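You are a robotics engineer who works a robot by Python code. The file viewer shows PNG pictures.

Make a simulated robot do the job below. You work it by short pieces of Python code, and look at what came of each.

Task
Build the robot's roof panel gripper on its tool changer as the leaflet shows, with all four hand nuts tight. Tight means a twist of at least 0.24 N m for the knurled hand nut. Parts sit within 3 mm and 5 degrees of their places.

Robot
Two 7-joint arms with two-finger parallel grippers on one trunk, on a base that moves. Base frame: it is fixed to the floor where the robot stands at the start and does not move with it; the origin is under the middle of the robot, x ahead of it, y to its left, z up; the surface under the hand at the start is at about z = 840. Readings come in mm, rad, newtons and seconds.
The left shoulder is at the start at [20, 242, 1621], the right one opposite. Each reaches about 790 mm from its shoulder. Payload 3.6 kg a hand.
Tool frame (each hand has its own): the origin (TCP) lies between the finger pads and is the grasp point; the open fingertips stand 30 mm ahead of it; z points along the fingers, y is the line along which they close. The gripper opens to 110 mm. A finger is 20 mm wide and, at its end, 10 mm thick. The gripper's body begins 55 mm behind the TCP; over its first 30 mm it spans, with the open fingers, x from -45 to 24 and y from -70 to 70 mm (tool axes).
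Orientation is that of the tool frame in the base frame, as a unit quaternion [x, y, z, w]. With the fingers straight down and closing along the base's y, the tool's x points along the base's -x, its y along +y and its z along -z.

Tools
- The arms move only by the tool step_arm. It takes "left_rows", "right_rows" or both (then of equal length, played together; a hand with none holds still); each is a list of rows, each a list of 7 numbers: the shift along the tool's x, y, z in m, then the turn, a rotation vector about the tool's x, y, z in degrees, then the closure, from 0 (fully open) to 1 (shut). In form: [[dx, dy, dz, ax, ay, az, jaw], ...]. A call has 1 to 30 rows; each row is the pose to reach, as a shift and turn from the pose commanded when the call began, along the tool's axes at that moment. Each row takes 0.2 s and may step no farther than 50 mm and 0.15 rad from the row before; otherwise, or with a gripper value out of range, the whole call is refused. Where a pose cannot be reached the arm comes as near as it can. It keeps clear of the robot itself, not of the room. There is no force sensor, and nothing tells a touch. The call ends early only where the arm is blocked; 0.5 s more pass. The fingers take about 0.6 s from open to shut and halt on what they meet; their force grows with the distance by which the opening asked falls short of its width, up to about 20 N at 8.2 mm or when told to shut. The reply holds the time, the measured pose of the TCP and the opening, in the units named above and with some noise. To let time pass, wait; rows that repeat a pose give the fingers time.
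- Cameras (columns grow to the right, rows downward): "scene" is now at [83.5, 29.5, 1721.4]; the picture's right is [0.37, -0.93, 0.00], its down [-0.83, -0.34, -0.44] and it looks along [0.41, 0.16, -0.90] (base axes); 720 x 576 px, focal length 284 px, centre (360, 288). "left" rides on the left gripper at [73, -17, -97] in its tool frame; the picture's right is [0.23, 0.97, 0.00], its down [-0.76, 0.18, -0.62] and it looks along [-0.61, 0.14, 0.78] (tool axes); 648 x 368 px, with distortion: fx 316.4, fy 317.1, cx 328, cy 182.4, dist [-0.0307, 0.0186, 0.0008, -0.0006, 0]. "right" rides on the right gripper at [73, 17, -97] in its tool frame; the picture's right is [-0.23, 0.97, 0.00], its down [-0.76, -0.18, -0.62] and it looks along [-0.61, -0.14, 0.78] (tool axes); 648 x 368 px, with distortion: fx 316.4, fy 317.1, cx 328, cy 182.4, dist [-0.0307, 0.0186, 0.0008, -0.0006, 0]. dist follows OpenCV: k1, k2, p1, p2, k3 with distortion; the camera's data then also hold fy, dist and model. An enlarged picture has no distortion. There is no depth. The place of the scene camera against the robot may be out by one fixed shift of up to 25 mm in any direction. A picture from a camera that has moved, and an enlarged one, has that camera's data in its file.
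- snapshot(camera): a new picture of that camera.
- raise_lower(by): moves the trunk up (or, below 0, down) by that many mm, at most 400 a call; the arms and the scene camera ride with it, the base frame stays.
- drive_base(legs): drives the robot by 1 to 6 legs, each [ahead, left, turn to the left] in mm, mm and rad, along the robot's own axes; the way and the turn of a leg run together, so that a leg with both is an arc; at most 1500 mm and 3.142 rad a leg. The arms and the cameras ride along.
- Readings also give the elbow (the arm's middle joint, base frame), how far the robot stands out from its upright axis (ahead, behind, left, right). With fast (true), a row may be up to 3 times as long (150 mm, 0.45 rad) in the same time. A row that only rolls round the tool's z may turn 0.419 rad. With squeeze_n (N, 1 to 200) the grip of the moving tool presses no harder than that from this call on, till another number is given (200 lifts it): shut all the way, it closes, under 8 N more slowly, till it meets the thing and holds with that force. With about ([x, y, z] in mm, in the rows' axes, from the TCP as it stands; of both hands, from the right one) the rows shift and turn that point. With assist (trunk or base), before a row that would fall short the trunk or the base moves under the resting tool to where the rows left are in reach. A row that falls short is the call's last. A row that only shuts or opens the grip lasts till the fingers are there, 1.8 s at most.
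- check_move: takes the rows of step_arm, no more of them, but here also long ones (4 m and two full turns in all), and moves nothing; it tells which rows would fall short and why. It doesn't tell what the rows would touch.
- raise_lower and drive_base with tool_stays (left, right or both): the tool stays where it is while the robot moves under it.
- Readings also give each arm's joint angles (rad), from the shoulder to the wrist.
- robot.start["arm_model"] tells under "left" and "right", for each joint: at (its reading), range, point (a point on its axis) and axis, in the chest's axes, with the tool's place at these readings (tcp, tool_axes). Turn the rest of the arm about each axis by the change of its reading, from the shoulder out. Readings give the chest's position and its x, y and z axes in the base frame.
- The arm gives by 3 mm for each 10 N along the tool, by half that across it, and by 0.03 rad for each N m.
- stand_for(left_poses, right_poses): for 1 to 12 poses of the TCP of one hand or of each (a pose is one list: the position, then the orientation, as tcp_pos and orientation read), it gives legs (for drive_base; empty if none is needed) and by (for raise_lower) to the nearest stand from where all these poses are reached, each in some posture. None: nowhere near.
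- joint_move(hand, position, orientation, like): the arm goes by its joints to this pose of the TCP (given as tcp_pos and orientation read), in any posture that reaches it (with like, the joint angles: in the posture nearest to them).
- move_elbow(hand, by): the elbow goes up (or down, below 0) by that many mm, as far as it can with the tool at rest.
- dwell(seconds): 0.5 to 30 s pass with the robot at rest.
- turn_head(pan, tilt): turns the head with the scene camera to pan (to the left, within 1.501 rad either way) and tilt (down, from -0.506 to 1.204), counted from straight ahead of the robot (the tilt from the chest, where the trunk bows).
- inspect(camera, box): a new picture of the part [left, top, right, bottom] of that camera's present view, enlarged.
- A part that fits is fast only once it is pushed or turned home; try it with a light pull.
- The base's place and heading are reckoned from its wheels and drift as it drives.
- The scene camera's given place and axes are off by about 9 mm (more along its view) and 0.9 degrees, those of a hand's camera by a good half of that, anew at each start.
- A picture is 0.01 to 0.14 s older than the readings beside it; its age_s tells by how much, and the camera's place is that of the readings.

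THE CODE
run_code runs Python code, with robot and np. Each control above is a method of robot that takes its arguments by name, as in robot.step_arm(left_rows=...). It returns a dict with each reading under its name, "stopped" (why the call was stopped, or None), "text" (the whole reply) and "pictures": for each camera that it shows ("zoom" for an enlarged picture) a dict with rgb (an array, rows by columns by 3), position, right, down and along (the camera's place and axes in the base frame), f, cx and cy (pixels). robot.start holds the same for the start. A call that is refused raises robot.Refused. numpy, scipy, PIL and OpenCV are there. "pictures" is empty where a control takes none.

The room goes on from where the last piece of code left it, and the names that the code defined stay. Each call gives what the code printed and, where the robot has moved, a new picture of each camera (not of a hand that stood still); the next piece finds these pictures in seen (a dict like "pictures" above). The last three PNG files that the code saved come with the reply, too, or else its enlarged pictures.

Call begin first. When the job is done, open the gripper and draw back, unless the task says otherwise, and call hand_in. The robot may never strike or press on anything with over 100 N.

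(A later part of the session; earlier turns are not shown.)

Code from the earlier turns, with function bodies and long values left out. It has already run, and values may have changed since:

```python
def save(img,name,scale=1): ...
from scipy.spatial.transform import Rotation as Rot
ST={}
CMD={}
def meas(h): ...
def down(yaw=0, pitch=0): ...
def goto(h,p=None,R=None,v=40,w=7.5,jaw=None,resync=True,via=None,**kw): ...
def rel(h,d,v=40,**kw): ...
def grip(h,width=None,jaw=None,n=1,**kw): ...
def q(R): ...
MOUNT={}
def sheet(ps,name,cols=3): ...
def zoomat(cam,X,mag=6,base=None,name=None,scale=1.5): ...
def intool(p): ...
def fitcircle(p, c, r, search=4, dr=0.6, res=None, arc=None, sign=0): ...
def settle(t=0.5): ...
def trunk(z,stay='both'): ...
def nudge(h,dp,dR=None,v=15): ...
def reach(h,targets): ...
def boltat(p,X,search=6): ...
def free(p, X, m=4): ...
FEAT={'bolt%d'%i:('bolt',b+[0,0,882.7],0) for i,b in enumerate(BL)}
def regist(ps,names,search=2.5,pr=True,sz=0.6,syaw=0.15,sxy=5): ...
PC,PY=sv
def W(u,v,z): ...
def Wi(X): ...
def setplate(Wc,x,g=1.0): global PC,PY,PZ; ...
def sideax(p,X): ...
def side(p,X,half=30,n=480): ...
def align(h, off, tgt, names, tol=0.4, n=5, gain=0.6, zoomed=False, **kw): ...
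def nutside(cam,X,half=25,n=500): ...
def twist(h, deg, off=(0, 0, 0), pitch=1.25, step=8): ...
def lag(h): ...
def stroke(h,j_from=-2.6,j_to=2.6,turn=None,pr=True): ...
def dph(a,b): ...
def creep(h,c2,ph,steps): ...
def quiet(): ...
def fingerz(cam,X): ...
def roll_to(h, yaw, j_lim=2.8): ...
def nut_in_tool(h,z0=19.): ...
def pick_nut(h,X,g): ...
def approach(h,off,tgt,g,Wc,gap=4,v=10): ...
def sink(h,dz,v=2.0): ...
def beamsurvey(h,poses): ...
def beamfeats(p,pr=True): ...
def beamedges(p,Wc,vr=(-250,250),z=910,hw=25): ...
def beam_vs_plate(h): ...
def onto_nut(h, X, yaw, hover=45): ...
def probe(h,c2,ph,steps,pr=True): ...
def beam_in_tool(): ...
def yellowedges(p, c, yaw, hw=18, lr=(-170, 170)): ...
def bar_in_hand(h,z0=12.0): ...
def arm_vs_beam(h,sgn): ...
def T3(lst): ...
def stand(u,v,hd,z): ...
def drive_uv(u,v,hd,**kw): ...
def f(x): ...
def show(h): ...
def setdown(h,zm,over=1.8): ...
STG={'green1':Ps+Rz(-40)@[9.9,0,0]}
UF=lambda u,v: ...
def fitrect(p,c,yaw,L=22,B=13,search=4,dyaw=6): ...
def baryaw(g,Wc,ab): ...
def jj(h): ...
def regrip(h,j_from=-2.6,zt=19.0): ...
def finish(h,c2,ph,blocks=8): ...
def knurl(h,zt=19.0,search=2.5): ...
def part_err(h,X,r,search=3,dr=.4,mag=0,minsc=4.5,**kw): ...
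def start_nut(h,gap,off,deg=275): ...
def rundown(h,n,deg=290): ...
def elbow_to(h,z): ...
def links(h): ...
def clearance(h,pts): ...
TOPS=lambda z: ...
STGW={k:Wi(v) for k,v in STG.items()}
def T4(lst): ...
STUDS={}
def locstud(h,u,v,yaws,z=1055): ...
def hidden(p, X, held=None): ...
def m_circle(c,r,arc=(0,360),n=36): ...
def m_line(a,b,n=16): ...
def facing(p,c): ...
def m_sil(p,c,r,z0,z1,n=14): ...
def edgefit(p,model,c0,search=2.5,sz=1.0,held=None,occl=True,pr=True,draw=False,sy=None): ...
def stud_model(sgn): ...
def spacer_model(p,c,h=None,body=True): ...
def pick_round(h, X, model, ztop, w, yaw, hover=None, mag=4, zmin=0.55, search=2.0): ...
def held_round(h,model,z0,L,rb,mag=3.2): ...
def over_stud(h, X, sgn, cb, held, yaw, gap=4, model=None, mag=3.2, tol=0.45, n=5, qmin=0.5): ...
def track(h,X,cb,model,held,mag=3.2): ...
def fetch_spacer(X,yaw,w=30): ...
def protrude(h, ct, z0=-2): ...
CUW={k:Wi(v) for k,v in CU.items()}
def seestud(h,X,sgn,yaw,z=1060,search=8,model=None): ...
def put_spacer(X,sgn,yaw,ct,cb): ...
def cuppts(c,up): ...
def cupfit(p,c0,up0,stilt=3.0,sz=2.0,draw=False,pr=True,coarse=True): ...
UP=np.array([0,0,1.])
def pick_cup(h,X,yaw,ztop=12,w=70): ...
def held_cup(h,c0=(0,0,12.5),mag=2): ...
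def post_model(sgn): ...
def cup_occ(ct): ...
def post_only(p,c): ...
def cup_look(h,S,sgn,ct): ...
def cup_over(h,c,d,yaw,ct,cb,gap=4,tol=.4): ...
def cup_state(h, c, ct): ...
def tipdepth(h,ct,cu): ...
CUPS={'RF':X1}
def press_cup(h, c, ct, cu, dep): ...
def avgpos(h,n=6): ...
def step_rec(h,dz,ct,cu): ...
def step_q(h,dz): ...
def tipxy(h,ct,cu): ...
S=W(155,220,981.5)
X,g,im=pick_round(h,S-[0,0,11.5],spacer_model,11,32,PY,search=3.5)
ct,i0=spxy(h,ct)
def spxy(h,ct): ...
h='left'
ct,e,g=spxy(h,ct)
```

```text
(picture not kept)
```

```python
h='left'
grip(h,jaw=1.0); settle(); ct,e,g=spxy(h,ct)
for i in range(12):
    if np.linalg.norm(e[:2]-[-.03,.04])<.2: break
    nudge(h,g['T'][1]@np.r_[(e[:2]-[-.03,.04])*.7,0]); settle(); ct,e,g=spxy(h,ct)
for dz in (.01,2,2): step_q(h,dz); ct,e,g=spxy(h,ct)
quiet()
```

```text
spacer [ 0.44  0.13 11.87] tip - spacer [ -0.56   0.39 -12.  ] r 3.81 sc 6.1 11.0
   spacer [ 0.44  0.13 11.87] tip - spacer [  0.26   0.4  -12.  ] r 3.79 sc 6.0 10.4
   spacer [ 0.44  0.13 11.87] tip - spacer [ -0.48  -0.27 -12.  ] r 3.80 sc 6.5 11.3
   spacer [ 0.44  0.13 11.87] tip - spacer [ -0.5   -0.28 -12.  ] r 3.80 sc 6.0 10.4
   spacer [ 0.44  0.13 11.87] tip - spacer [ -0.51  -0.28 -12.  ] r 3.80 sc 6.3 11.1
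   spacer [ 0.44  0.13 11.87] tip - spacer [ -0.39  -0.21 -12.  ] r 3.81 sc 6.0 10.5
   spacer [ 0.44  0.13 11.87] tip - spacer [  0.36  -0.16 -12.  ] r 3.81 sc 6.4 11.1
   spacer [ 0.44  0.13 11.87] tip - spacer [  0.     0.12 -12.  ] r 3.80 sc 6.0 10.4
cmd z 980.9 meas [507.53 448.09 980.88] cmd-meas [-0.24 -1.65 -0.02]
   spacer [ 0.44  0.13 11.87] tip - spacer [  0.09   0.13 -12.  ] r 3.81 sc 6.2 11.0
cmd z 978.9 meas [507.16 447.7  980.96] cmd-meas [ 0.13 -1.25 -2.1 ]
   spacer [ 0.44  0.11 11.87] tip - spacer [  0.    0.2 -12. ] r 3.80 sc 6.3 11.2
cmd z 976.9 meas [507.23 448.36 980.48] cmd-meas [ 0.06 -1.92 -3.62]
   spacer [ 0.44  0.13 11.87] tip - spacer [  0.12   0.19 -12.  ] r 3.81 sc 6.3 10.9
at 1522 s; pictures: scene, left, a.png
```

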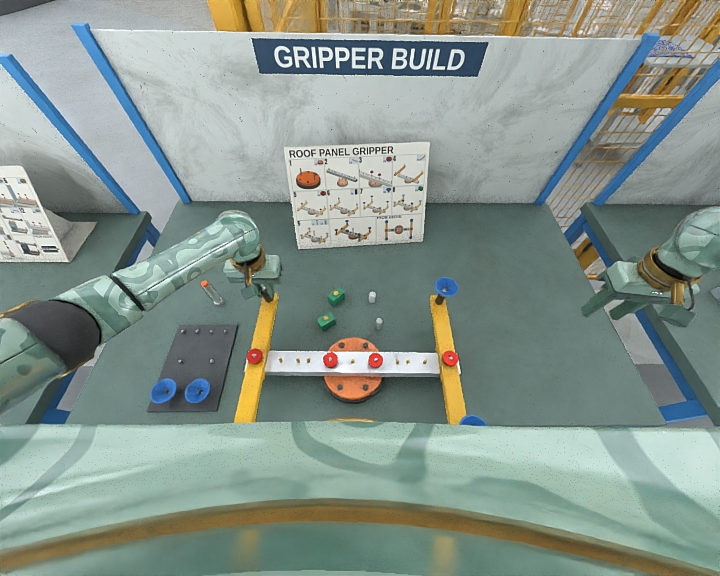

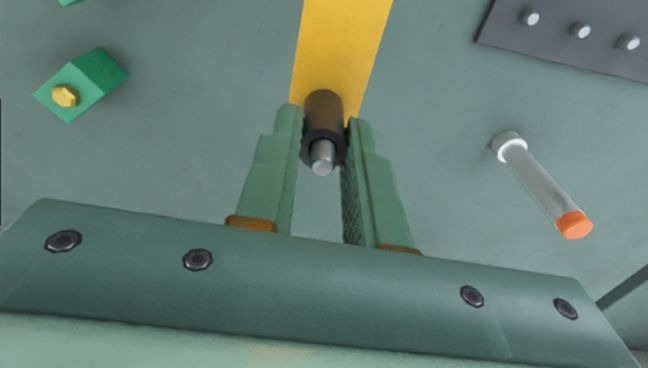

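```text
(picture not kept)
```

```python
h='left'
rel(h,[0,0,2.5],v=1); grip(h,34); settle(); ct,e,g=spxy(h,ct)
rel(h,[0,0,20],v=8); rel(h,[0,0,70],v=20)
STUDS['LF']=np.array([506.2,448.4,981.5])
C=W(*CUW['c']); D=W(*CUW['d']); C[2]=D[2]=880.5
for X_,nm in ((C,'c'),(D,'d')):
    for yw in (-40,-60,-85,45):
        print(nm,yw,reach(h,[(W(80,360,1070),down(yw/2)),(np.r_[X_[:2],1030],down(yw)),(np.r_[X_[:2],888],down(yw))])[:150])
```

```text
spacer [-0.85  0.81 11.87] tip - spacer [ -0.05   0.17 -12.  ] r 3.89 sc 4.7 10.3
c -40 every row is in reach
c -60 every row is in reach
c -85 every row is in reach
c 45 every row is in reach
d -40 every row is in reach
d -60 every row is in reach
d -85 every row is in reach
d 45 every row is in reach
at 1527 s; pictures: scene, left, 2683_zoom.png
```

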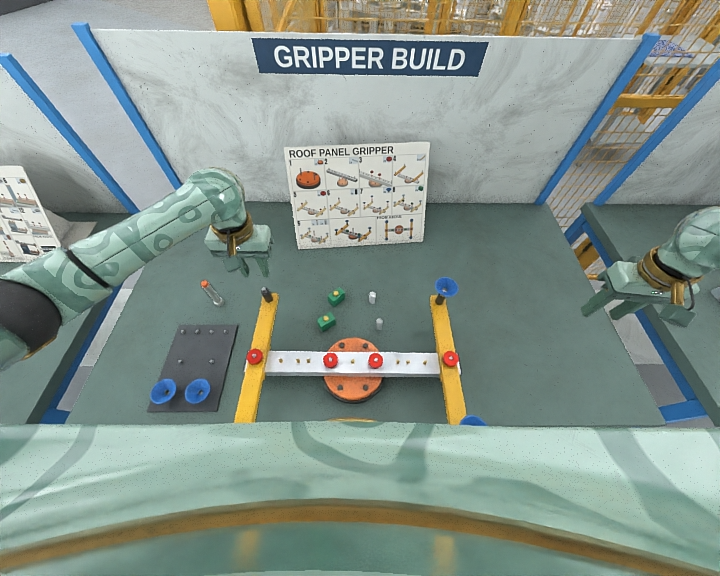

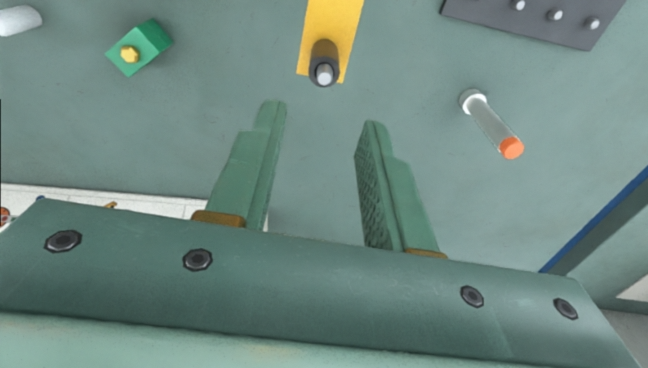

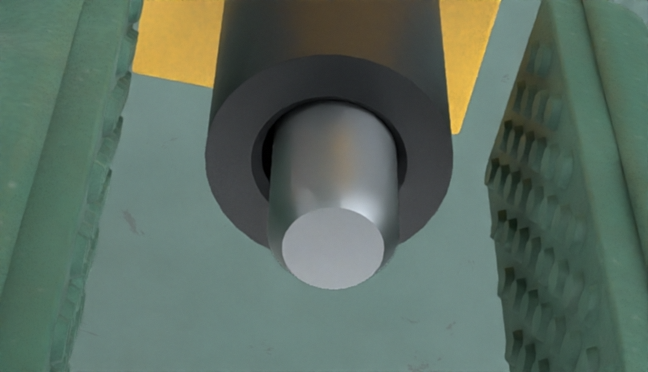

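```python
def fetch_cup(X,yaw):
    h='left'; z=max(CMD[h][0][2],1070)
    goto(h,np.r_[X[:2],985],down(yaw),resync=False,via=[(np.r_[CMD[h][0][:2],z],CMD[h][1]),(np.r_[X[:2],1060],down(yaw))]); grip(h,70); settle(); show(h)
    X,g,im=pick_cup(h,X,yaw); show(h); assert np.linalg.norm((X-g['T'][0])[:2])<1.6
    grip(h,jaw=1.0); rel(h,[0,0,18],v=3); rel(h,[0,0,25],v=10); settle(); ct,cu,cb,im1=held_cup(h)
    assert np.linalg.norm(np.degrees(cu[:2]))<2
    goto(h,np.r_[CMD[h][0][:2],1090],None,resync=False,v=30); print(ST['chest position'])
    return ct,cu,cb,[im,im1]
ct,cu,cb,ims=fetch_cup(D,-45); sheet(ims,'a.png',2)
```

```text
left uvz [-62.17 438.68 986.25] yaw -45.18 tilt 0.2 w 69.6 q [0.12, 1.361, -0.932, 1.859, 1.307, -1.04, 0.0] elbow [-256.  542. 1368.] t 1531.2
cupfit top [272.2  646.48 881.11] lean deg [ 0.14 -0.11] bottom [272.13 646.54 848.51] q 0.80 med 0.047
cupfit top [270.94 645.81 880.64] lean deg [-0.03  0.16] bottom [270.96 645.72 848.05] q 0.87 med 0.043
in tool [ 0.21 -1.57 37.86]
cupfit top [270.72 646.62 879.59] lean deg [0.02 0.03] bottom [270.71 646.61 846.99] q 0.89 med 0.038
in tool [ 0.75 -0.4  38.23]
cupfit top [272.04 646.99 880.32] lean deg [-0.02  0.02] bottom [272.05 646.97 847.72] q 0.92 med 0.044
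in tool [ 0.78 -0.27 12.08]
left uvz [-61.08 437.38 893.25] yaw -45.18 tilt 0.2 w 69.6 q [0.12, 1.096, -0.969, 1.522, 1.203, -0.942, -0.152] elbow [-247.  506. 1291.] t 1536.7
cupfit top [ 0.55 -0.17 11.98] lean deg [-0.09 -0.04] bottom [ 0.61 -0.15 44.58] q 0.84 med 0.049
   w 53.9
[71.6, 188.0, 1454.1]
at 1543 s; pictures: scene, left, a.png
```

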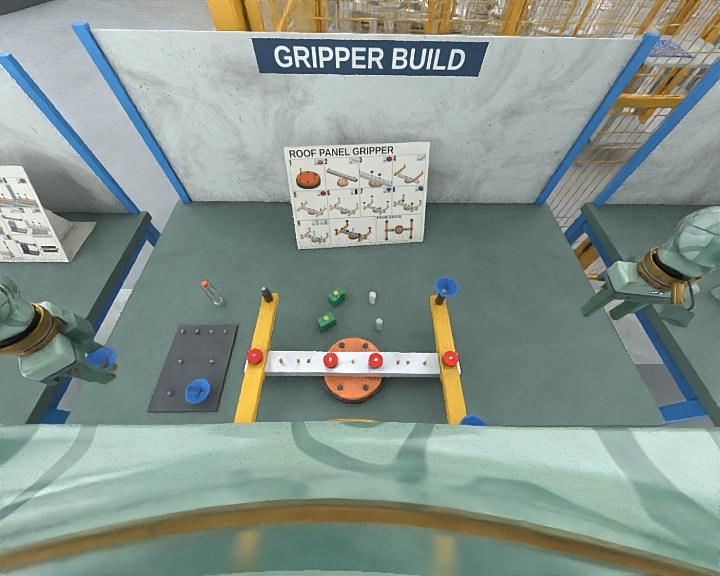

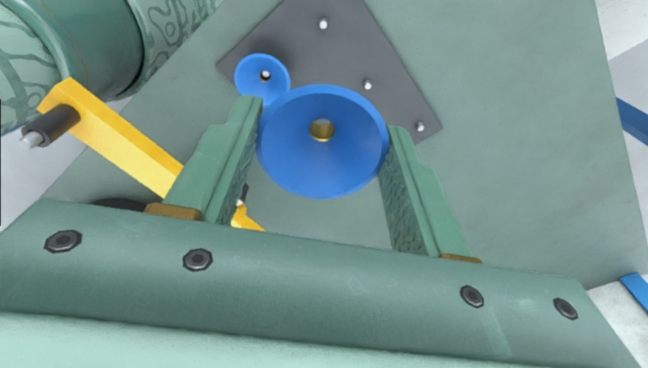

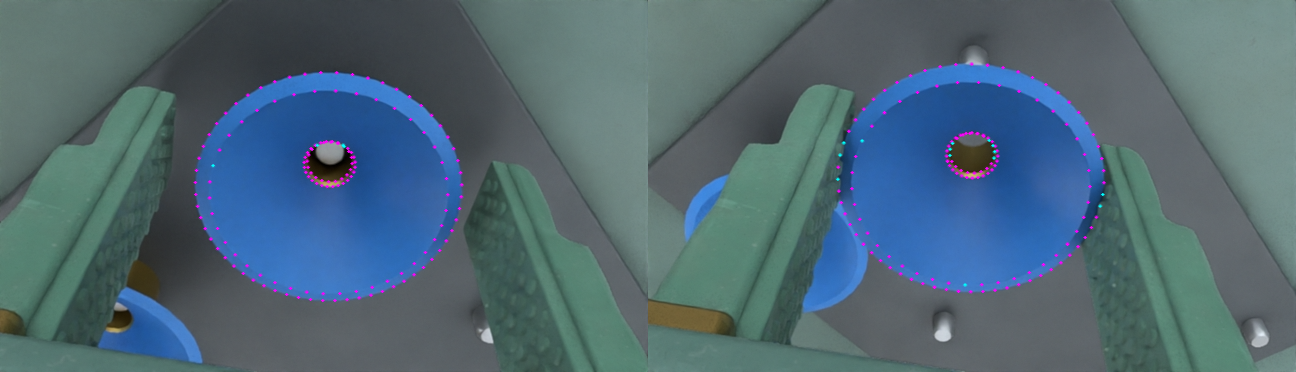

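```python
def cup_bottom(h,ct,cu):
    o=MOUNT[h][1]; return o+(ct-o)*1.011-cu*32.6
def tipxy(h,ct,cu):
    g=zoomat(h,meas(h)[0]+meas(h)[1]@(ct-cu*19),6); t=intool(g)
    cc,_,s0=fitcircle(t,ct-cu*16.64,5.83,1,0)
    c_,r,sc=fitcircle(t,cc-cu*3.5,3.75,3,0.2); print('   tip - bore',c_-cc,'r %.3f'%r,'bore',cc); return (c_-cc)[:2],g['rgb']
h='left'; S=STUDS['LF']
goto(h,np.r_[S[:2],1092],down(PY),resync=False,via=[(W(80,360,1092),down(-20))],v=35); settle(); show(h)
ct,cu,cb,_=held_cup(h,ct); cb=cup_bottom(h,ct,cu); print(cb)
c,d,im0=cup_look(h,S,1,ct)
c,e,im1=cup_over(h,c,d,PY,ct,cb,tol=.5); show(h)
assert np.linalg.norm(e[:2])<1
sink(h,-e[2]+6,1.5); ct,cu,gp,im2=cup_state(h,c,ct); dep,i0=tipdepth(h,ct,cu)
sheet([im0,im1,im2,i0],'a.png',2)
```

```text
left uvz [ 154.87  219.58 1091.65] yaw 4.47 tilt 0.2 w 53.9 q [0.819, 0.595, -0.97, 1.543, 1.628, -2.016, 1.398] elbow [ -76.  394. 1280.] t 1546.3
cupfit top [ 0.47 -0.16 12.05] lean deg [-0.08  0.1 ] bottom [ 0.51 -0.21 44.65] q 0.86 med 0.043
   w 53.9
[-0.29 -0.03 45.85]
edgefit [506.47 447.82 981.35] inliers 131/136 med 0.041
tip off spacer [-0.2   0.31  0.  ] sc 11.3
edgefit [506.97 447.56 980.73] inliers 97/99 med 0.029
edgefit [507.11 448.02 981.42] inliers 61/61 med 0.027
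  err [ 0.53 -1.05 -4.69] tilt [-2.12  0.81]
edgefit [506.49 447.68 980.85] inliers 62/62 med 0.031
  err [-0.29  0.   -4.3 ] tilt [-1.69  1.05]
left uvz [ 154.4   218.82 1030.05] yaw 4.47 tilt 0.2 w 53.9 q [0.738, 0.536, -0.974, 1.401, 1.456, -1.841, 1.239] elbow [ -83.  378. 1256.] t 1551.1
asked 10.3 got 8.5 cmd-meas [-0.74  0.14  0.13]
cupfit top [ 0.58 -0.18 11.86] lean deg [-1.38 -0.01] bottom [ 1.37 -0.17 44.45] q 0.82 med 0.053
   bottom over spacer [-1.51 -0.08  7.49] q 0.96 post [506.88 447.78 981.38]
   tip below chamfer 10.0 (sc 11.3 12.1) -> in bore 6.0
at 1553 s; pictures: scene, left, a.png
```

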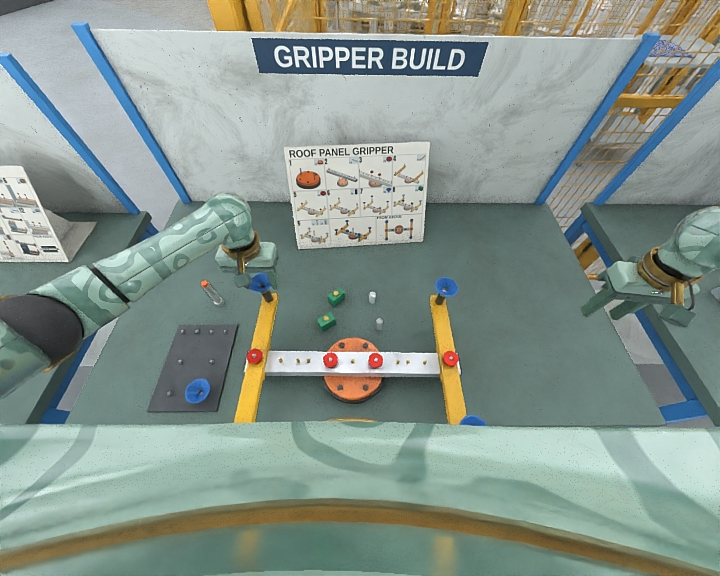

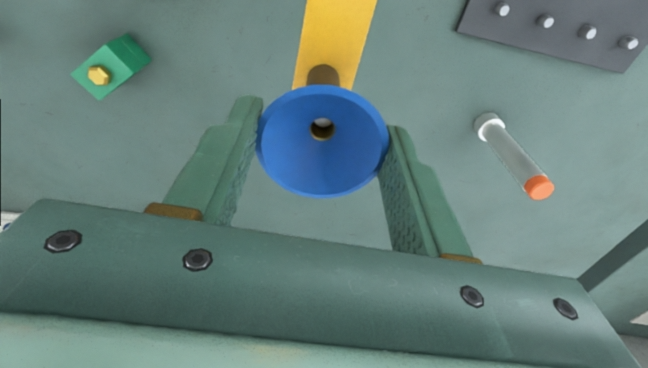

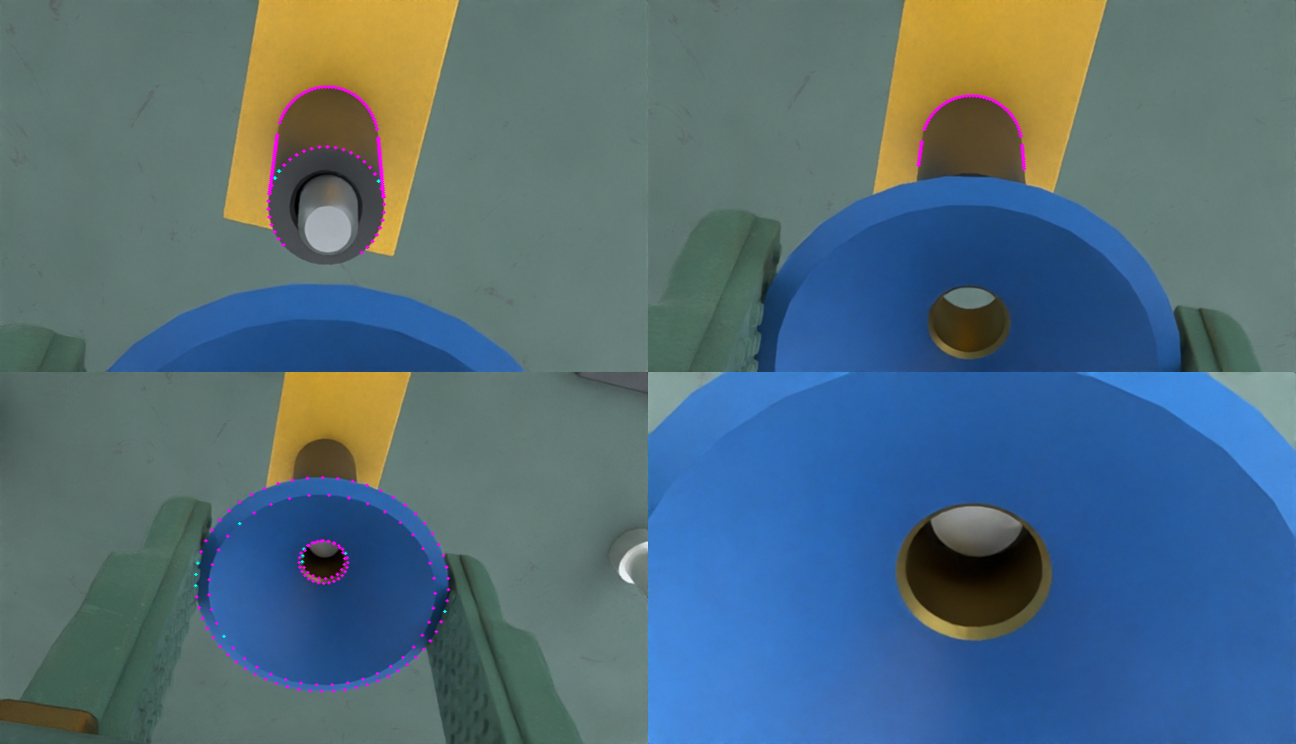

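```python
def home_cup(h,c,ct,cu,dep):
    nudge(h,meas(h)[1]@np.r_[-cu[:2]*26,0]); 
    step_q(h,12.5-dep-1); ct,cu,gp,im=cup_state(h,c,ct); e,_=tipxy(h,ct,cu)
    for dz in (1.5,1.5,1.5): step_q(h,dz); e,i0=tipxy(h,ct,cu)
    ct,cu,gp,im=cup_state(h,c,ct)
    return ct,cu,e
ct,cu,e=home_cup('left',c,ct,cu,dep); quiet()
```

```text
cmd z 1016.2 meas [ 506.26  448.65 1016.7 ] cmd-meas [-0.73 -0.55 -0.51]
cupfit top [ 0.55 -0.18 11.95] lean deg [-0.09  0.13] bottom [ 0.6  -0.25 44.55] q 0.80 med 0.045
   bottom over spacer [-1.62 -0.08  2.33] q 1.00 post [507.3  448.41 981.32]
   tip - bore [ 0.02 -0.02  3.5 ] r 3.750 bore [ 0.68 -0.24 28.59]
cmd z 1014.7 meas [ 506.31  448.74 1016.68] cmd-meas [-0.78 -0.64 -1.98]
   tip - bore [ 0.04 -0.01  3.5 ] r 3.750 bore [ 0.67 -0.24 28.59]
cmd z 1013.2 meas [ 506.43  448.77 1016.6 ] cmd-meas [-0.9  -0.67 -3.4 ]
   tip - bore [0.04 0.01 3.5 ] r 3.750 bore [ 0.68 -0.23 28.59]
cmd z 1011.7 meas [ 506.56  448.84 1016.57] cmd-meas [-1.03 -0.75 -4.88]
   tip - bore [ 0.04 -0.01  3.5 ] r 3.733 bore [ 0.7  -0.23 28.59]
cupfit top [ 0.56 -0.18 11.92] lean deg [-0.25  0.08] bottom [ 0.71 -0.23 44.52] q 0.80 med 0.049
   bottom over spacer [-1.42  0.01  1.68] q 1.00 post [507.31 448.54 981.87]
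at 1560 s; pictures: scene, left, a.png
```

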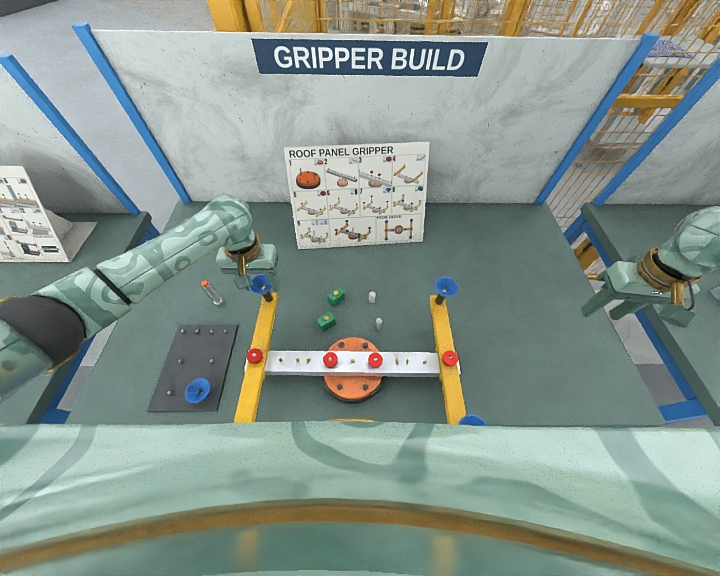

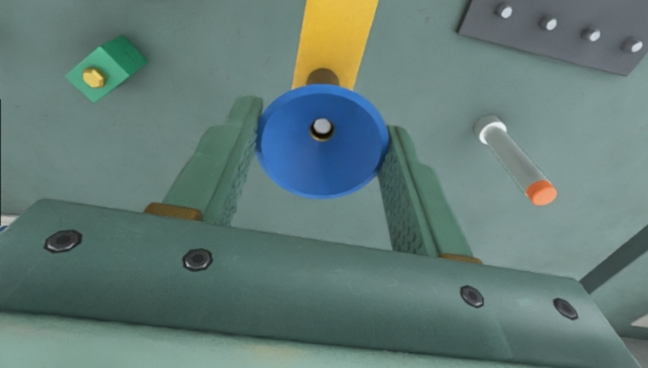

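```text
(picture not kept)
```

```python
def leave_cup(h,c,ct,cu,up):
    step_q(h,-up-1.7); e,_=tipxy(h,ct,cu); assert np.linalg.norm(e)<.13,'not latched'
    rel(h,[0,0,-1.7],v=1); grip(h,72); settle()
    ct,cu,gp,im=cup_state(h,c,ct); e,i0=tipxy(h,ct,cu); assert np.linalg.norm(e)<.1,'not latched'
    rel(h,[0,0,20],v=8); rel(h,[0,0,60],v=20)
    return [im,i0]
ims=leave_cup('left',c,ct,cu,5.0); CUPS['LF']=np.r_[c[:2],1004]
ct,cu,cb,ims2=fetch_cup(C,-30); sheet(ims+ims2,'a.png',2)
S=W(-155,220,981.5)
print(reach('left',[(W(-110,290,1090),down(-90)),(np.r_[S[:2],1090],down(-140)),(np.r_[S[:2],1010],down(-140))]))
```

```text
cmd z 1018.4 meas [ 506.33  448.99 1016.87] cmd-meas [-0.8  -0.89  1.53]
   tip - bore [ 0.03 -0.01  3.5 ] r 3.750 bore [ 0.65 -0.26 28.56]
cupfit top [ 0.95  0.01 11.31] lean deg [0.18 0.13] bottom [ 0.85 -0.07 43.91] q 0.86 med 0.050
   bottom over spacer [-1.47 -0.05  2.01] q 0.97 post [507.73 448.64 980.96]
   tip - bore [0.02 0.01 3.5 ] r 3.750 bore [ 1.01 -0.04 27.95]
left uvz [-59.83 360.09 982.25] yaw -29.91 tilt 0.2 w 70.2 q [0.14, 1.203, -0.916, 1.981, 1.206, -1.292, 0.543] elbow [-249.  522. 1322.] t 1570.8
cupfit top [278.57 568.38 880.71] lean deg [0.3  0.03] bottom [278.4  568.37 848.11] q 0.86 med 0.046
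cupfit top [278.71 568.43 879.62] lean deg [0.05 0.09] bottom [278.68 568.38 847.02] q 0.89 med 0.041
in tool [-0.06  0.18 39.19]
cupfit top [277.98 569.02 879.88] lean deg [0.03 0.06] bottom [277.97 568.98 847.28] q 0.86 med 0.048
in tool [ 1.03  0.62 12.26]
left uvz [-61.12 357.99 891.95] yaw -29.91 tilt 0.2 w 70.2 q [0.117, 0.984, -0.963, 1.658, 1.058, -1.134, 0.389] elbow [-248.  487. 1265.] t 1575.3
cupfit top [ 0.38 -0.19 11.98] lean deg [ 0.   -0.91] bottom [ 0.38  0.33 44.57] q 0.86 med 0.054
   w 54.4
[70.2, 187.2, 1453.3]
left hand would fall short: row 4, 5, 6 (row 4: joint 4 at its end (1 is at the shoulder); short by 10.0 mm and 0.105 rad; another posture of the arm reaches the last pose; with assist the robot looks for a place from which the rows are in reach)
at 1582 s; pictures: scene, left, a.png
```

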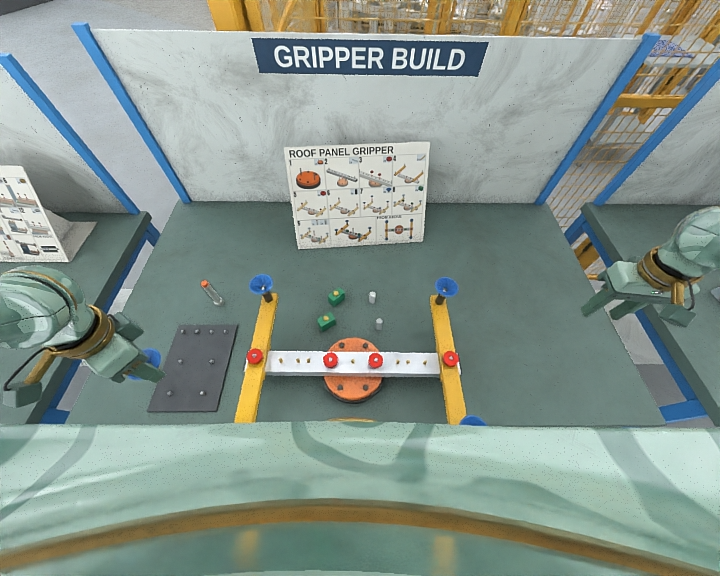

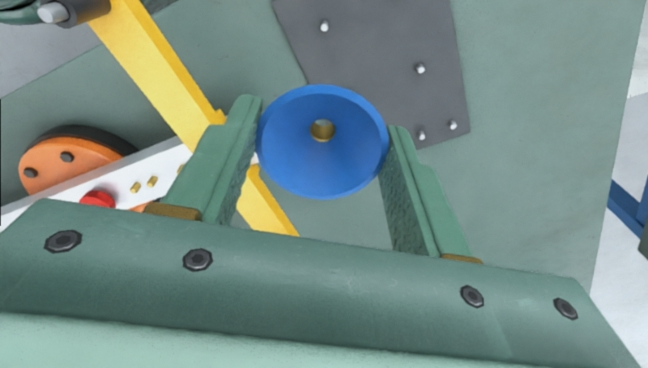

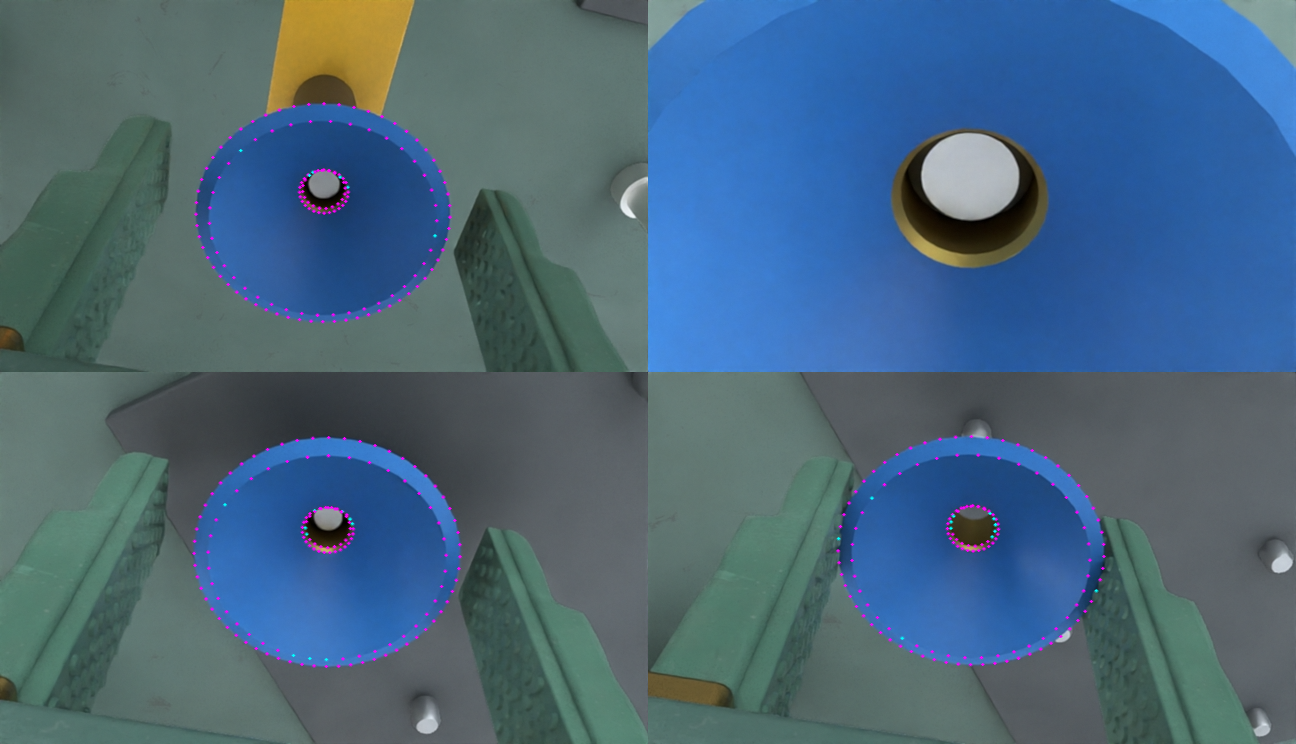

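```python
h='left'
trunk(1520,stay='left'); show(h)
for zz in (1090,1075):
    print(reach('left',[(W(-110,290,zz),down(-90)),(np.r_[S[:2],zz],down(-140)),(np.r_[S[:2],1010],down(-140))]))
```

```text
trunk None [67.8, 187.0, 1517.9]
left uvz [ -62.44  359.01 1089.85] yaw -30.13 tilt 0.2 w 54.4 q [0.152, 1.293, -0.881, 2.112, 1.286, -1.351, 0.606] elbow [-254.  533. 1414.] t 1584.0
every row is in reach
every row is in reach
at 1584 s; pictures: scene, right
```

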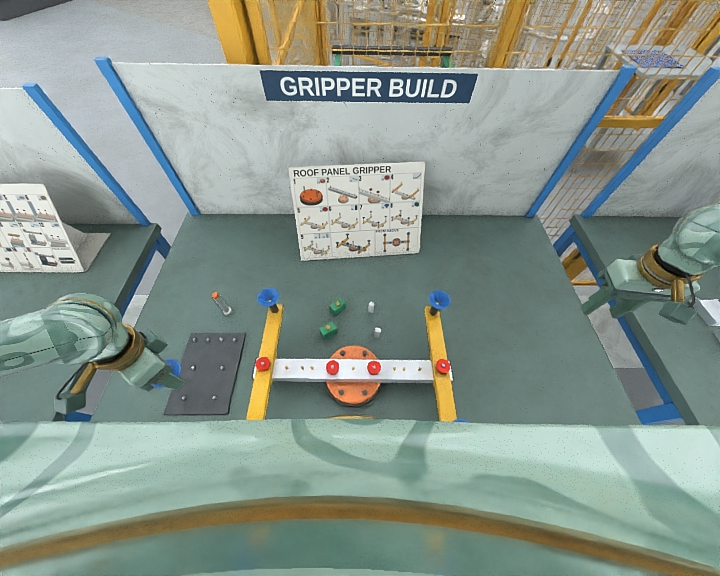

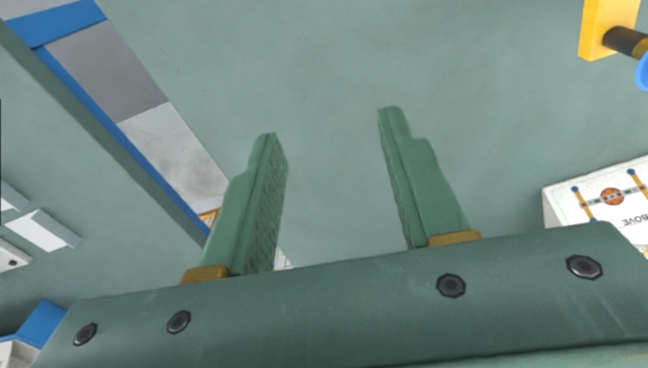

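```python
def cup_over(h,c,d,yaw,ct,cb,gap=4,tol=.4,cu=(0,0,-1.)):
    R=down(yaw); goto(h,c+d+[0,0,20]-R@cb,R,resync=False,v=20); settle()
    g=zoomat(h,c-[0,0,35],3.2); c,q_,_=edgefit(g,post_only,c,search=3,sz=1.5,held=cup_occ(ct)); assert q_>.5
    Tp,TR=g['T']; dR=Rot.from_rotvec(np.cross(TR@np.array(cu),UP)*.8).as_matrix(); e=c+d-(Tp+dR@TR@cb)
    nudge(h,np.r_[e[:2]*.8,0],dR); rel(h,[0,0,e[2]+gap],v=6); settle()
    for i in range(5):
        g=zoomat(h,c-[0,0,35],3.2); c,q_,im=edgefit(g,post_only,c,search=2,sz=.5,held=cup_occ(ct),draw=True); assert q_>.5
        Tp,TR=g['T']; e=c+d-(Tp+TR@cb); print('  err',e,'cup lean',np.degrees((TR@np.array(cu))[:2]))
        if np.linalg.norm(e[:2])<tol or i==4: break
        nudge(h,np.r_[e[:2]*.6,0]); settle()
    return c,e,im
h='left'
goto(h,np.r_[S[:2],1090],down(-140),resync=False,via=[(W(-110,290,1090),down(-90))],v=30); settle(); show(h)
ct,cu,cb,_=held_cup(h,ct); cb=cup_bottom(h,ct,cu)-[.3,0,0]; print(cb); cu0=cu.copy()
c,d,im0=cup_look(h,S,-1,ct)
c,e,im1=cup_over(h,c,d,-140,ct,cb,tol=.5,cu=cu); show(h)
assert np.linalg.norm(e[:2])<1
sink(h,-e[2]+6,1.5); ct,cu,gp,im2=cup_state(h,c,ct); dep,i0=tipdepth(h,ct,cu)
sheet([im0,im1,im2,i0],'a.png',2)
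```

```text
left uvz [-154.38  218.4  1090.85] yaw -140.01 tilt 0.2 w 54.4 q [0.213, 1.025, -1.241, 2.402, 1.031, -1.752, -0.67] elbow [-237.  491. 1339.] t 1588.4
cupfit top [ 0.32 -0.16 12.07] lean deg [-0.02 -0.86] bottom [ 0.34  0.33 44.66] q 0.78 med 0.043
   w 54.4
[-0.76  0.51 45.86]
edgefit [197.02 420.82 980.8 ] inliers 132/136 med 0.037
tip off spacer [ 0.09 -0.27  0.  ] sc 6.8
edgefit [197.71 422.4  981.22] inliers 107/111 med 0.040
edgefit [196.95 422.14 981.12] inliers 65/65 med 0.027
  err [ 0.88  0.41 -4.47] cup lean [-0.44  0.29]
edgefit [196.88 422.1  980.76] inliers 64/64 med 0.023
  err [ 0.54  0.41 -4.43] cup lean [-0.44  0.29]
edgefit [197.63 421.34 981.02] inliers 60/60 med 0.024
  err [-0.68  0.44 -3.94] cup lean [-0.43  0.31]
edgefit [197.7  422.7  981.09] inliers 60/60 med 0.021
  err [ 0.31 -0.35 -4.21] cup lean [-0.49  0.3 ]
left uvz [-154.1   221.69 1031.15] yaw -140.12 tilt 0.3 w 54.4 q [0.169, 0.949, -1.278, 2.199, 0.881, -1.585, -0.78] elbow [-244.  476. 1317.] t 1595.6
asked 10.2 got 9.4 cmd-meas [-0.26  1.29 -1.92]
cupfit top [ 0.35 -0.18 12.06] lean deg [ 0.04 -0.89] bottom [ 0.33  0.33 44.65] q 0.84 med 0.049
   bottom over spacer [1.22 1.16 7.87] q 1.00 post [197.01 421.47 981.14]
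   tip below chamfer 8.4 (sc 11.3 14.2) -> in bore 7.6
at 1598 s; pictures: scene, left, a.png
```

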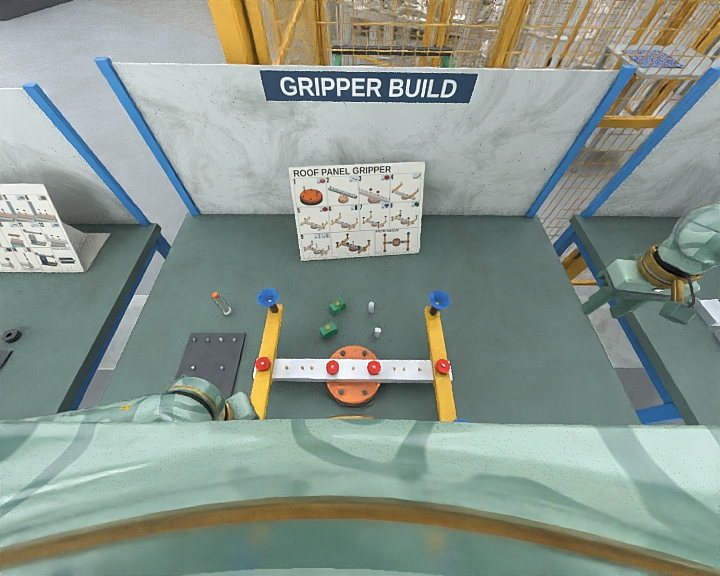

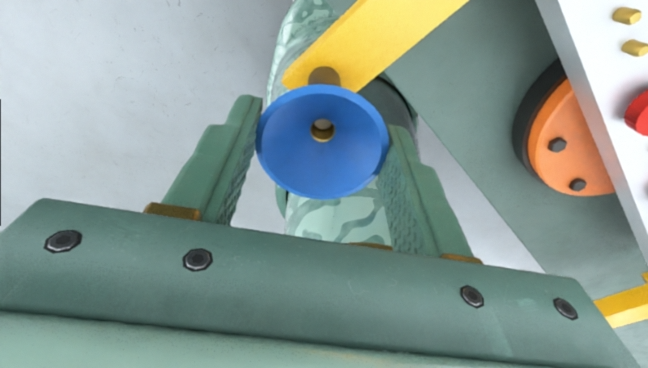

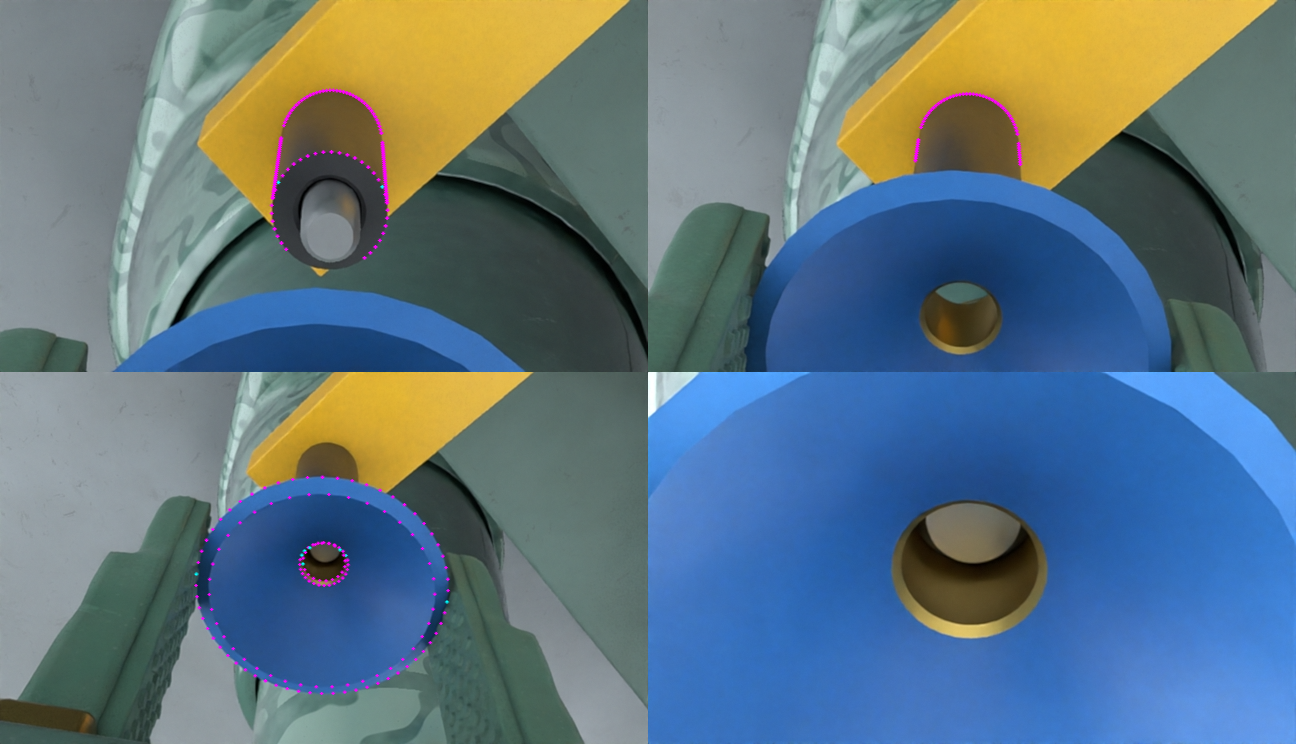

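```python
h='left'
step_q(h,4); e,_=tipxy(h,ct,cu)
for dz in (1.5,1.5,1.5): step_q(h,dz); e,i0=tipxy(h,ct,cu)
ct,cu,gp,im=cup_state(h,c,ct); quiet()
```

```text
cmd z 1015.9 meas [ 197.7   422.28 1017.1 ] cmd-meas [ 0.54  0.71 -1.22]
   tip - bore [0.58 0.1  3.5 ] r 3.683 bore [ 0.45  0.05 28.69]
cmd z 1014.4 meas [ 198.77  422.03 1015.97] cmd-meas [-0.53  0.96 -1.58]
   tip - bore [-0.3  -0.03  3.5 ] r 3.767 bore [ 0.42  0.06 28.69]
cmd z 1012.9 meas [ 198.74  422.28 1016.35] cmd-meas [-0.5   0.71 -3.47]
   tip - bore [0.01 0.02 3.5 ] r 3.750 bore [ 0.35  0.01 28.69]
cmd z 1011.4 meas [ 198.68  422.33 1016.33] cmd-meas [-0.45  0.66 -4.95]
   tip - bore [0.03 0.04 3.5 ] r 3.750 bore [ 0.35  0.01 28.69]
cupfit top [ 0.31 -0.17 12.05] lean deg [ 0.25 -0.65] bottom [ 0.17  0.21 44.64] q 0.80 med 0.056
   bottom over spacer [0.58 0.45 0.88] q 1.00 post [198.1 422.3 982.3]
at 1604 s; pictures: scene, left, a.png
```

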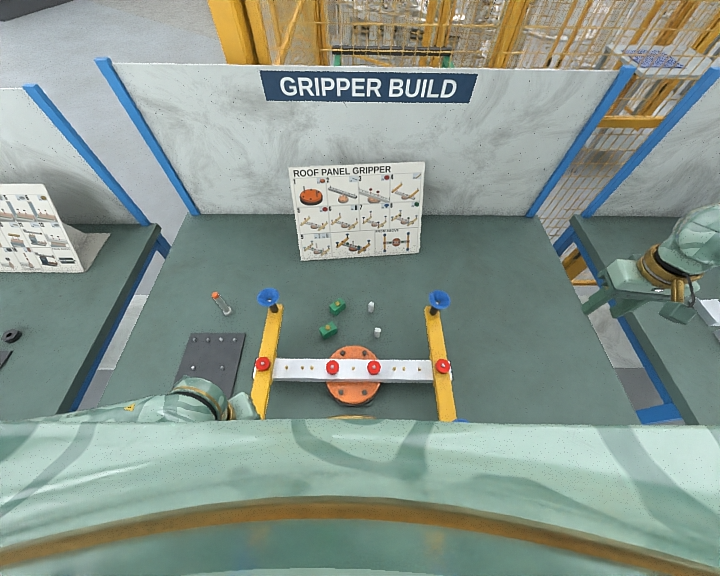

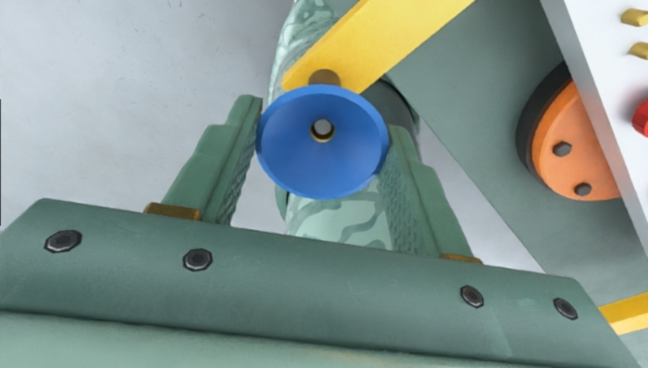

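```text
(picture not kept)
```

```python
h='left'
ims=leave_cup('left',c,ct,cu,3.6); CUPS['LN']=np.r_[c[:2],1004]; sheet(ims,'a.png',2)
goto(h,W(-20,300,1100),down(-40),resync=False,via=[(W(-110,290,1097),down(-90))]); settle(); show(h)
print(STGW,STG)
print(FEAT)
```

```text
cmd z 1016.7 meas [ 198.72  422.28 1016.49] cmd-meas [-0.48  0.71  0.19]
   tip - bore [0.02 0.04 3.5 ] r 3.750 bore [ 0.35  0.02 28.69]
cupfit top [ 1.15  0.23 11.66] lean deg [ 0.24 -0.65] bottom [ 1.01  0.6  44.25] q 0.89 med 0.048
   bottom over spacer [0.82 0.68 1.74] q 1.00 post [197.36 422.21 981.34]
   tip - bore [0.   0.02 3.5 ] r 3.750 bore [ 1.16  0.38 28.29]
left uvz [ -19.99  298.43 1100.65] yaw -40.13 tilt 0.4 w 72.3 q [0.339, 1.068, -0.927, 2.077, 1.389, -1.658, 0.599] elbow [-214.  502. 1364.] t 1614.0
{'green1': array([212.58,  51.45, 876.56]), 'pin2': array([211.33, -55.18, 877.56]), 'green2': array([132.7 ,  72.53, 879.48]), 'pin1': array([120.  , -75.  , 887.08])} {'green1': array([576.58, 294.9 , 877.11]), 'pin2': array([586.59, 188.73, 878.11]), 'green2': array([494.92, 307.43, 880.03]), 'pin1': array([497.86, 159.39, 887.64])}
{'bolt0': ('bolt', array([ 52.05,  29.98, 882.7 ]), 0), 'bolt1': ('bolt', array([ 52.05, -29.98, 882.7 ]), 0), 'bolt2': ('bolt', array([-52.05, -29.98, 882.7 ]), 0), 'bolt3': ('bolt', array([-52.05,  29.98, 882.7 ]), 0), 'studL': ('circ', array([  0.1 ,  52.  , 930.75]), 2.9), 'studR': ('circ', array([  0.1 , -52.  , 930.75]), 2.9), 'p-168': ('circ', array([  -0.3, -168. ,  922. ]), 2.8), 'p-128': ('circ', array([  -0.3, -128. ,  922. ]), 2.8), 'p-104': ('circ', array([  -0.3, -104. ,  922. ]), 2.8), 'p0': ('circ', array([ -0.3,   0. , 922. ]), 2.8), 'p104': ('circ', array([ -0.3, 104. , 922. ]), 2.8), 'p128': ('circ', array([ -0.3, 128. , 922. ]), 2.8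), 'p168': ('circ', array([ -0.3, 168. , 922. ]), 2.8), 'eL': ('circ', array([ -0.3, 220. , 950.5]), 2.9), 'eR': ('circ', array([  -0.3, -220. ,  950.5]), 2.9)}
at 1614 s; pictures: scene, left, a.png
```

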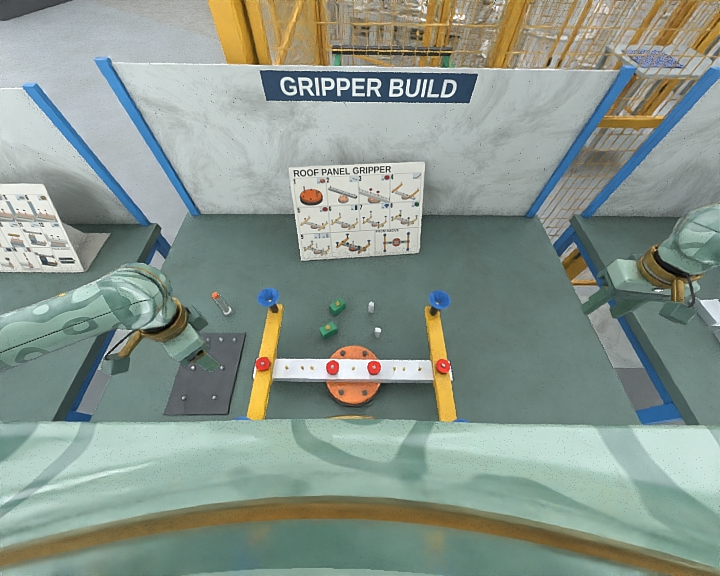

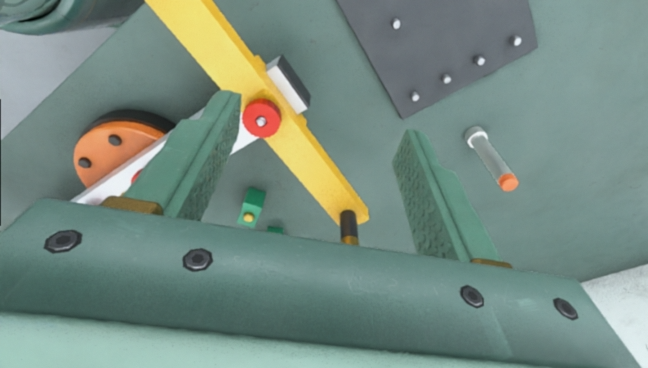

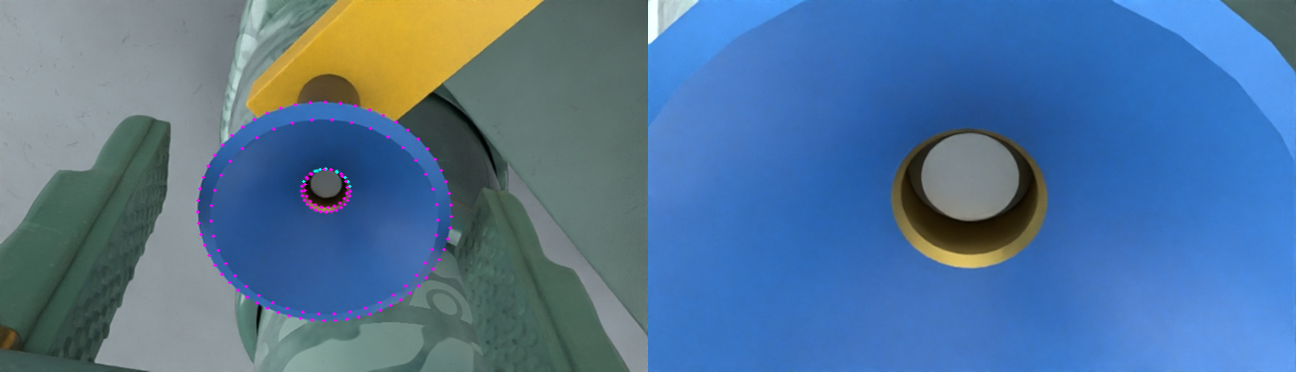

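```python
h='left'
trunk(1450,stay='both'); show('left'); show('right')
G2=W(132.7,72.5,874); G1=W(212.5,51.5,874)
for X_,yw in ((G2,40),(G1,50),(G1,-130),(G1,-40)):
    print(yw,reach(h,[(W(40,150,1090),down(yw/3)),(np.r_[X_[:2],1050],down(yw)),(np.r_[X_[:2],876],down(yw))])[:260])
```

```text
trunk None [70.5, 187.1, 1449.7]
left uvz [ -19.97  298.73 1100.45] yaw -40.13 tilt 0.4 w 72.3 q [0.422, 1.161, -0.86, 2.243, 1.599, -1.819, 0.726] elbow [-209.  515. 1326.] t 1616.2
right uvz [  47.2  -483.86 1170.05] yaw -2.29 tilt 0.0 w 43.8 q [0.613, 1.44, -0.803, 1.81, 1.925, -1.686, 0.976] elbow [-231. -550. 1413.] t 1616.2
40 every row is in reach
50 left hand would fall short: row 8, 9 (row 8: the arm is stretched; short by 34.0 mm and 0.0 rad; the last pose is in reach with the trunk moved by -200.0 mm; with assist the robot looks for a place from which the rows are in reach)
-130 left hand would fall short: row 10, 11 (row 10: the arm is stretched; short by 34.0 mm and 0.0 rad; the last pose is in reach with the trunk moved by -200.0 mm; with assist the robot looks for a place from which the rows are in reach)
-40 left hand would fall short: row 8, 9 (row 8: the arm is stretched; short by 32.0 mm and 0.0 rad; the last pose is in reach with the trunk moved by -200.0 mm; with assist the robot looks for a place from which the rows are in reach)
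at 1616 s; pictures: scene
```

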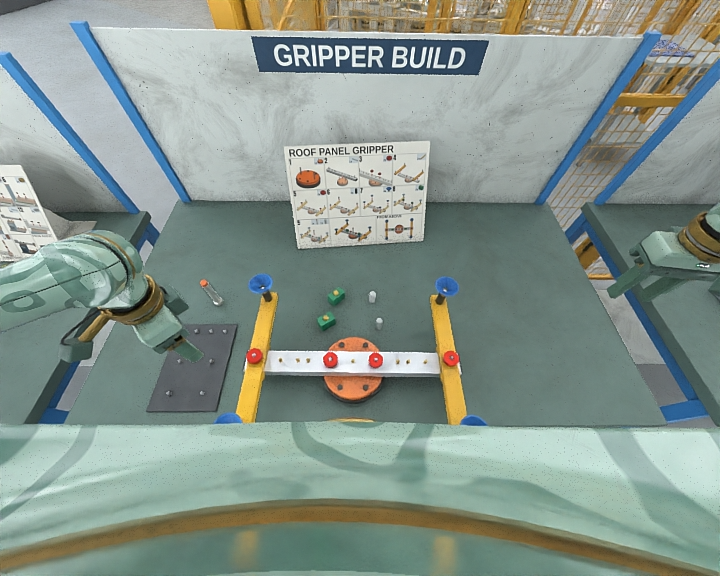

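```python
h='left'
goto(h,np.r_[G2[:2],985],down(40),via=[(W(40,150,1090),down(10)),(np.r_[G2[:2],1060],down(40))]); grip(h,62); settle(); show(h)
g=zoomat(h,G2-[0,0,10],3)
c,yw,k,sc=fitrect(g,G2,-50,search=6,dyaw=10); print(Wi(c),yw,k,sc)
save(g['rgb'],'a.png',1.5)
```

```text
left uvz [133.61  73.47 986.25] yaw 40.13 tilt 0.3 w 62.4 q [0.737, 0.211, -1.117, 1.237, 1.278, -1.768, 2.032] elbow [ -66.  276. 1225.] t 1621.1
[129.05  75.18 874.  ] -51.22222222222222 0.9888888888888889 9.210631088564412
at 1621 s; pictures: scene, left, a.png
```

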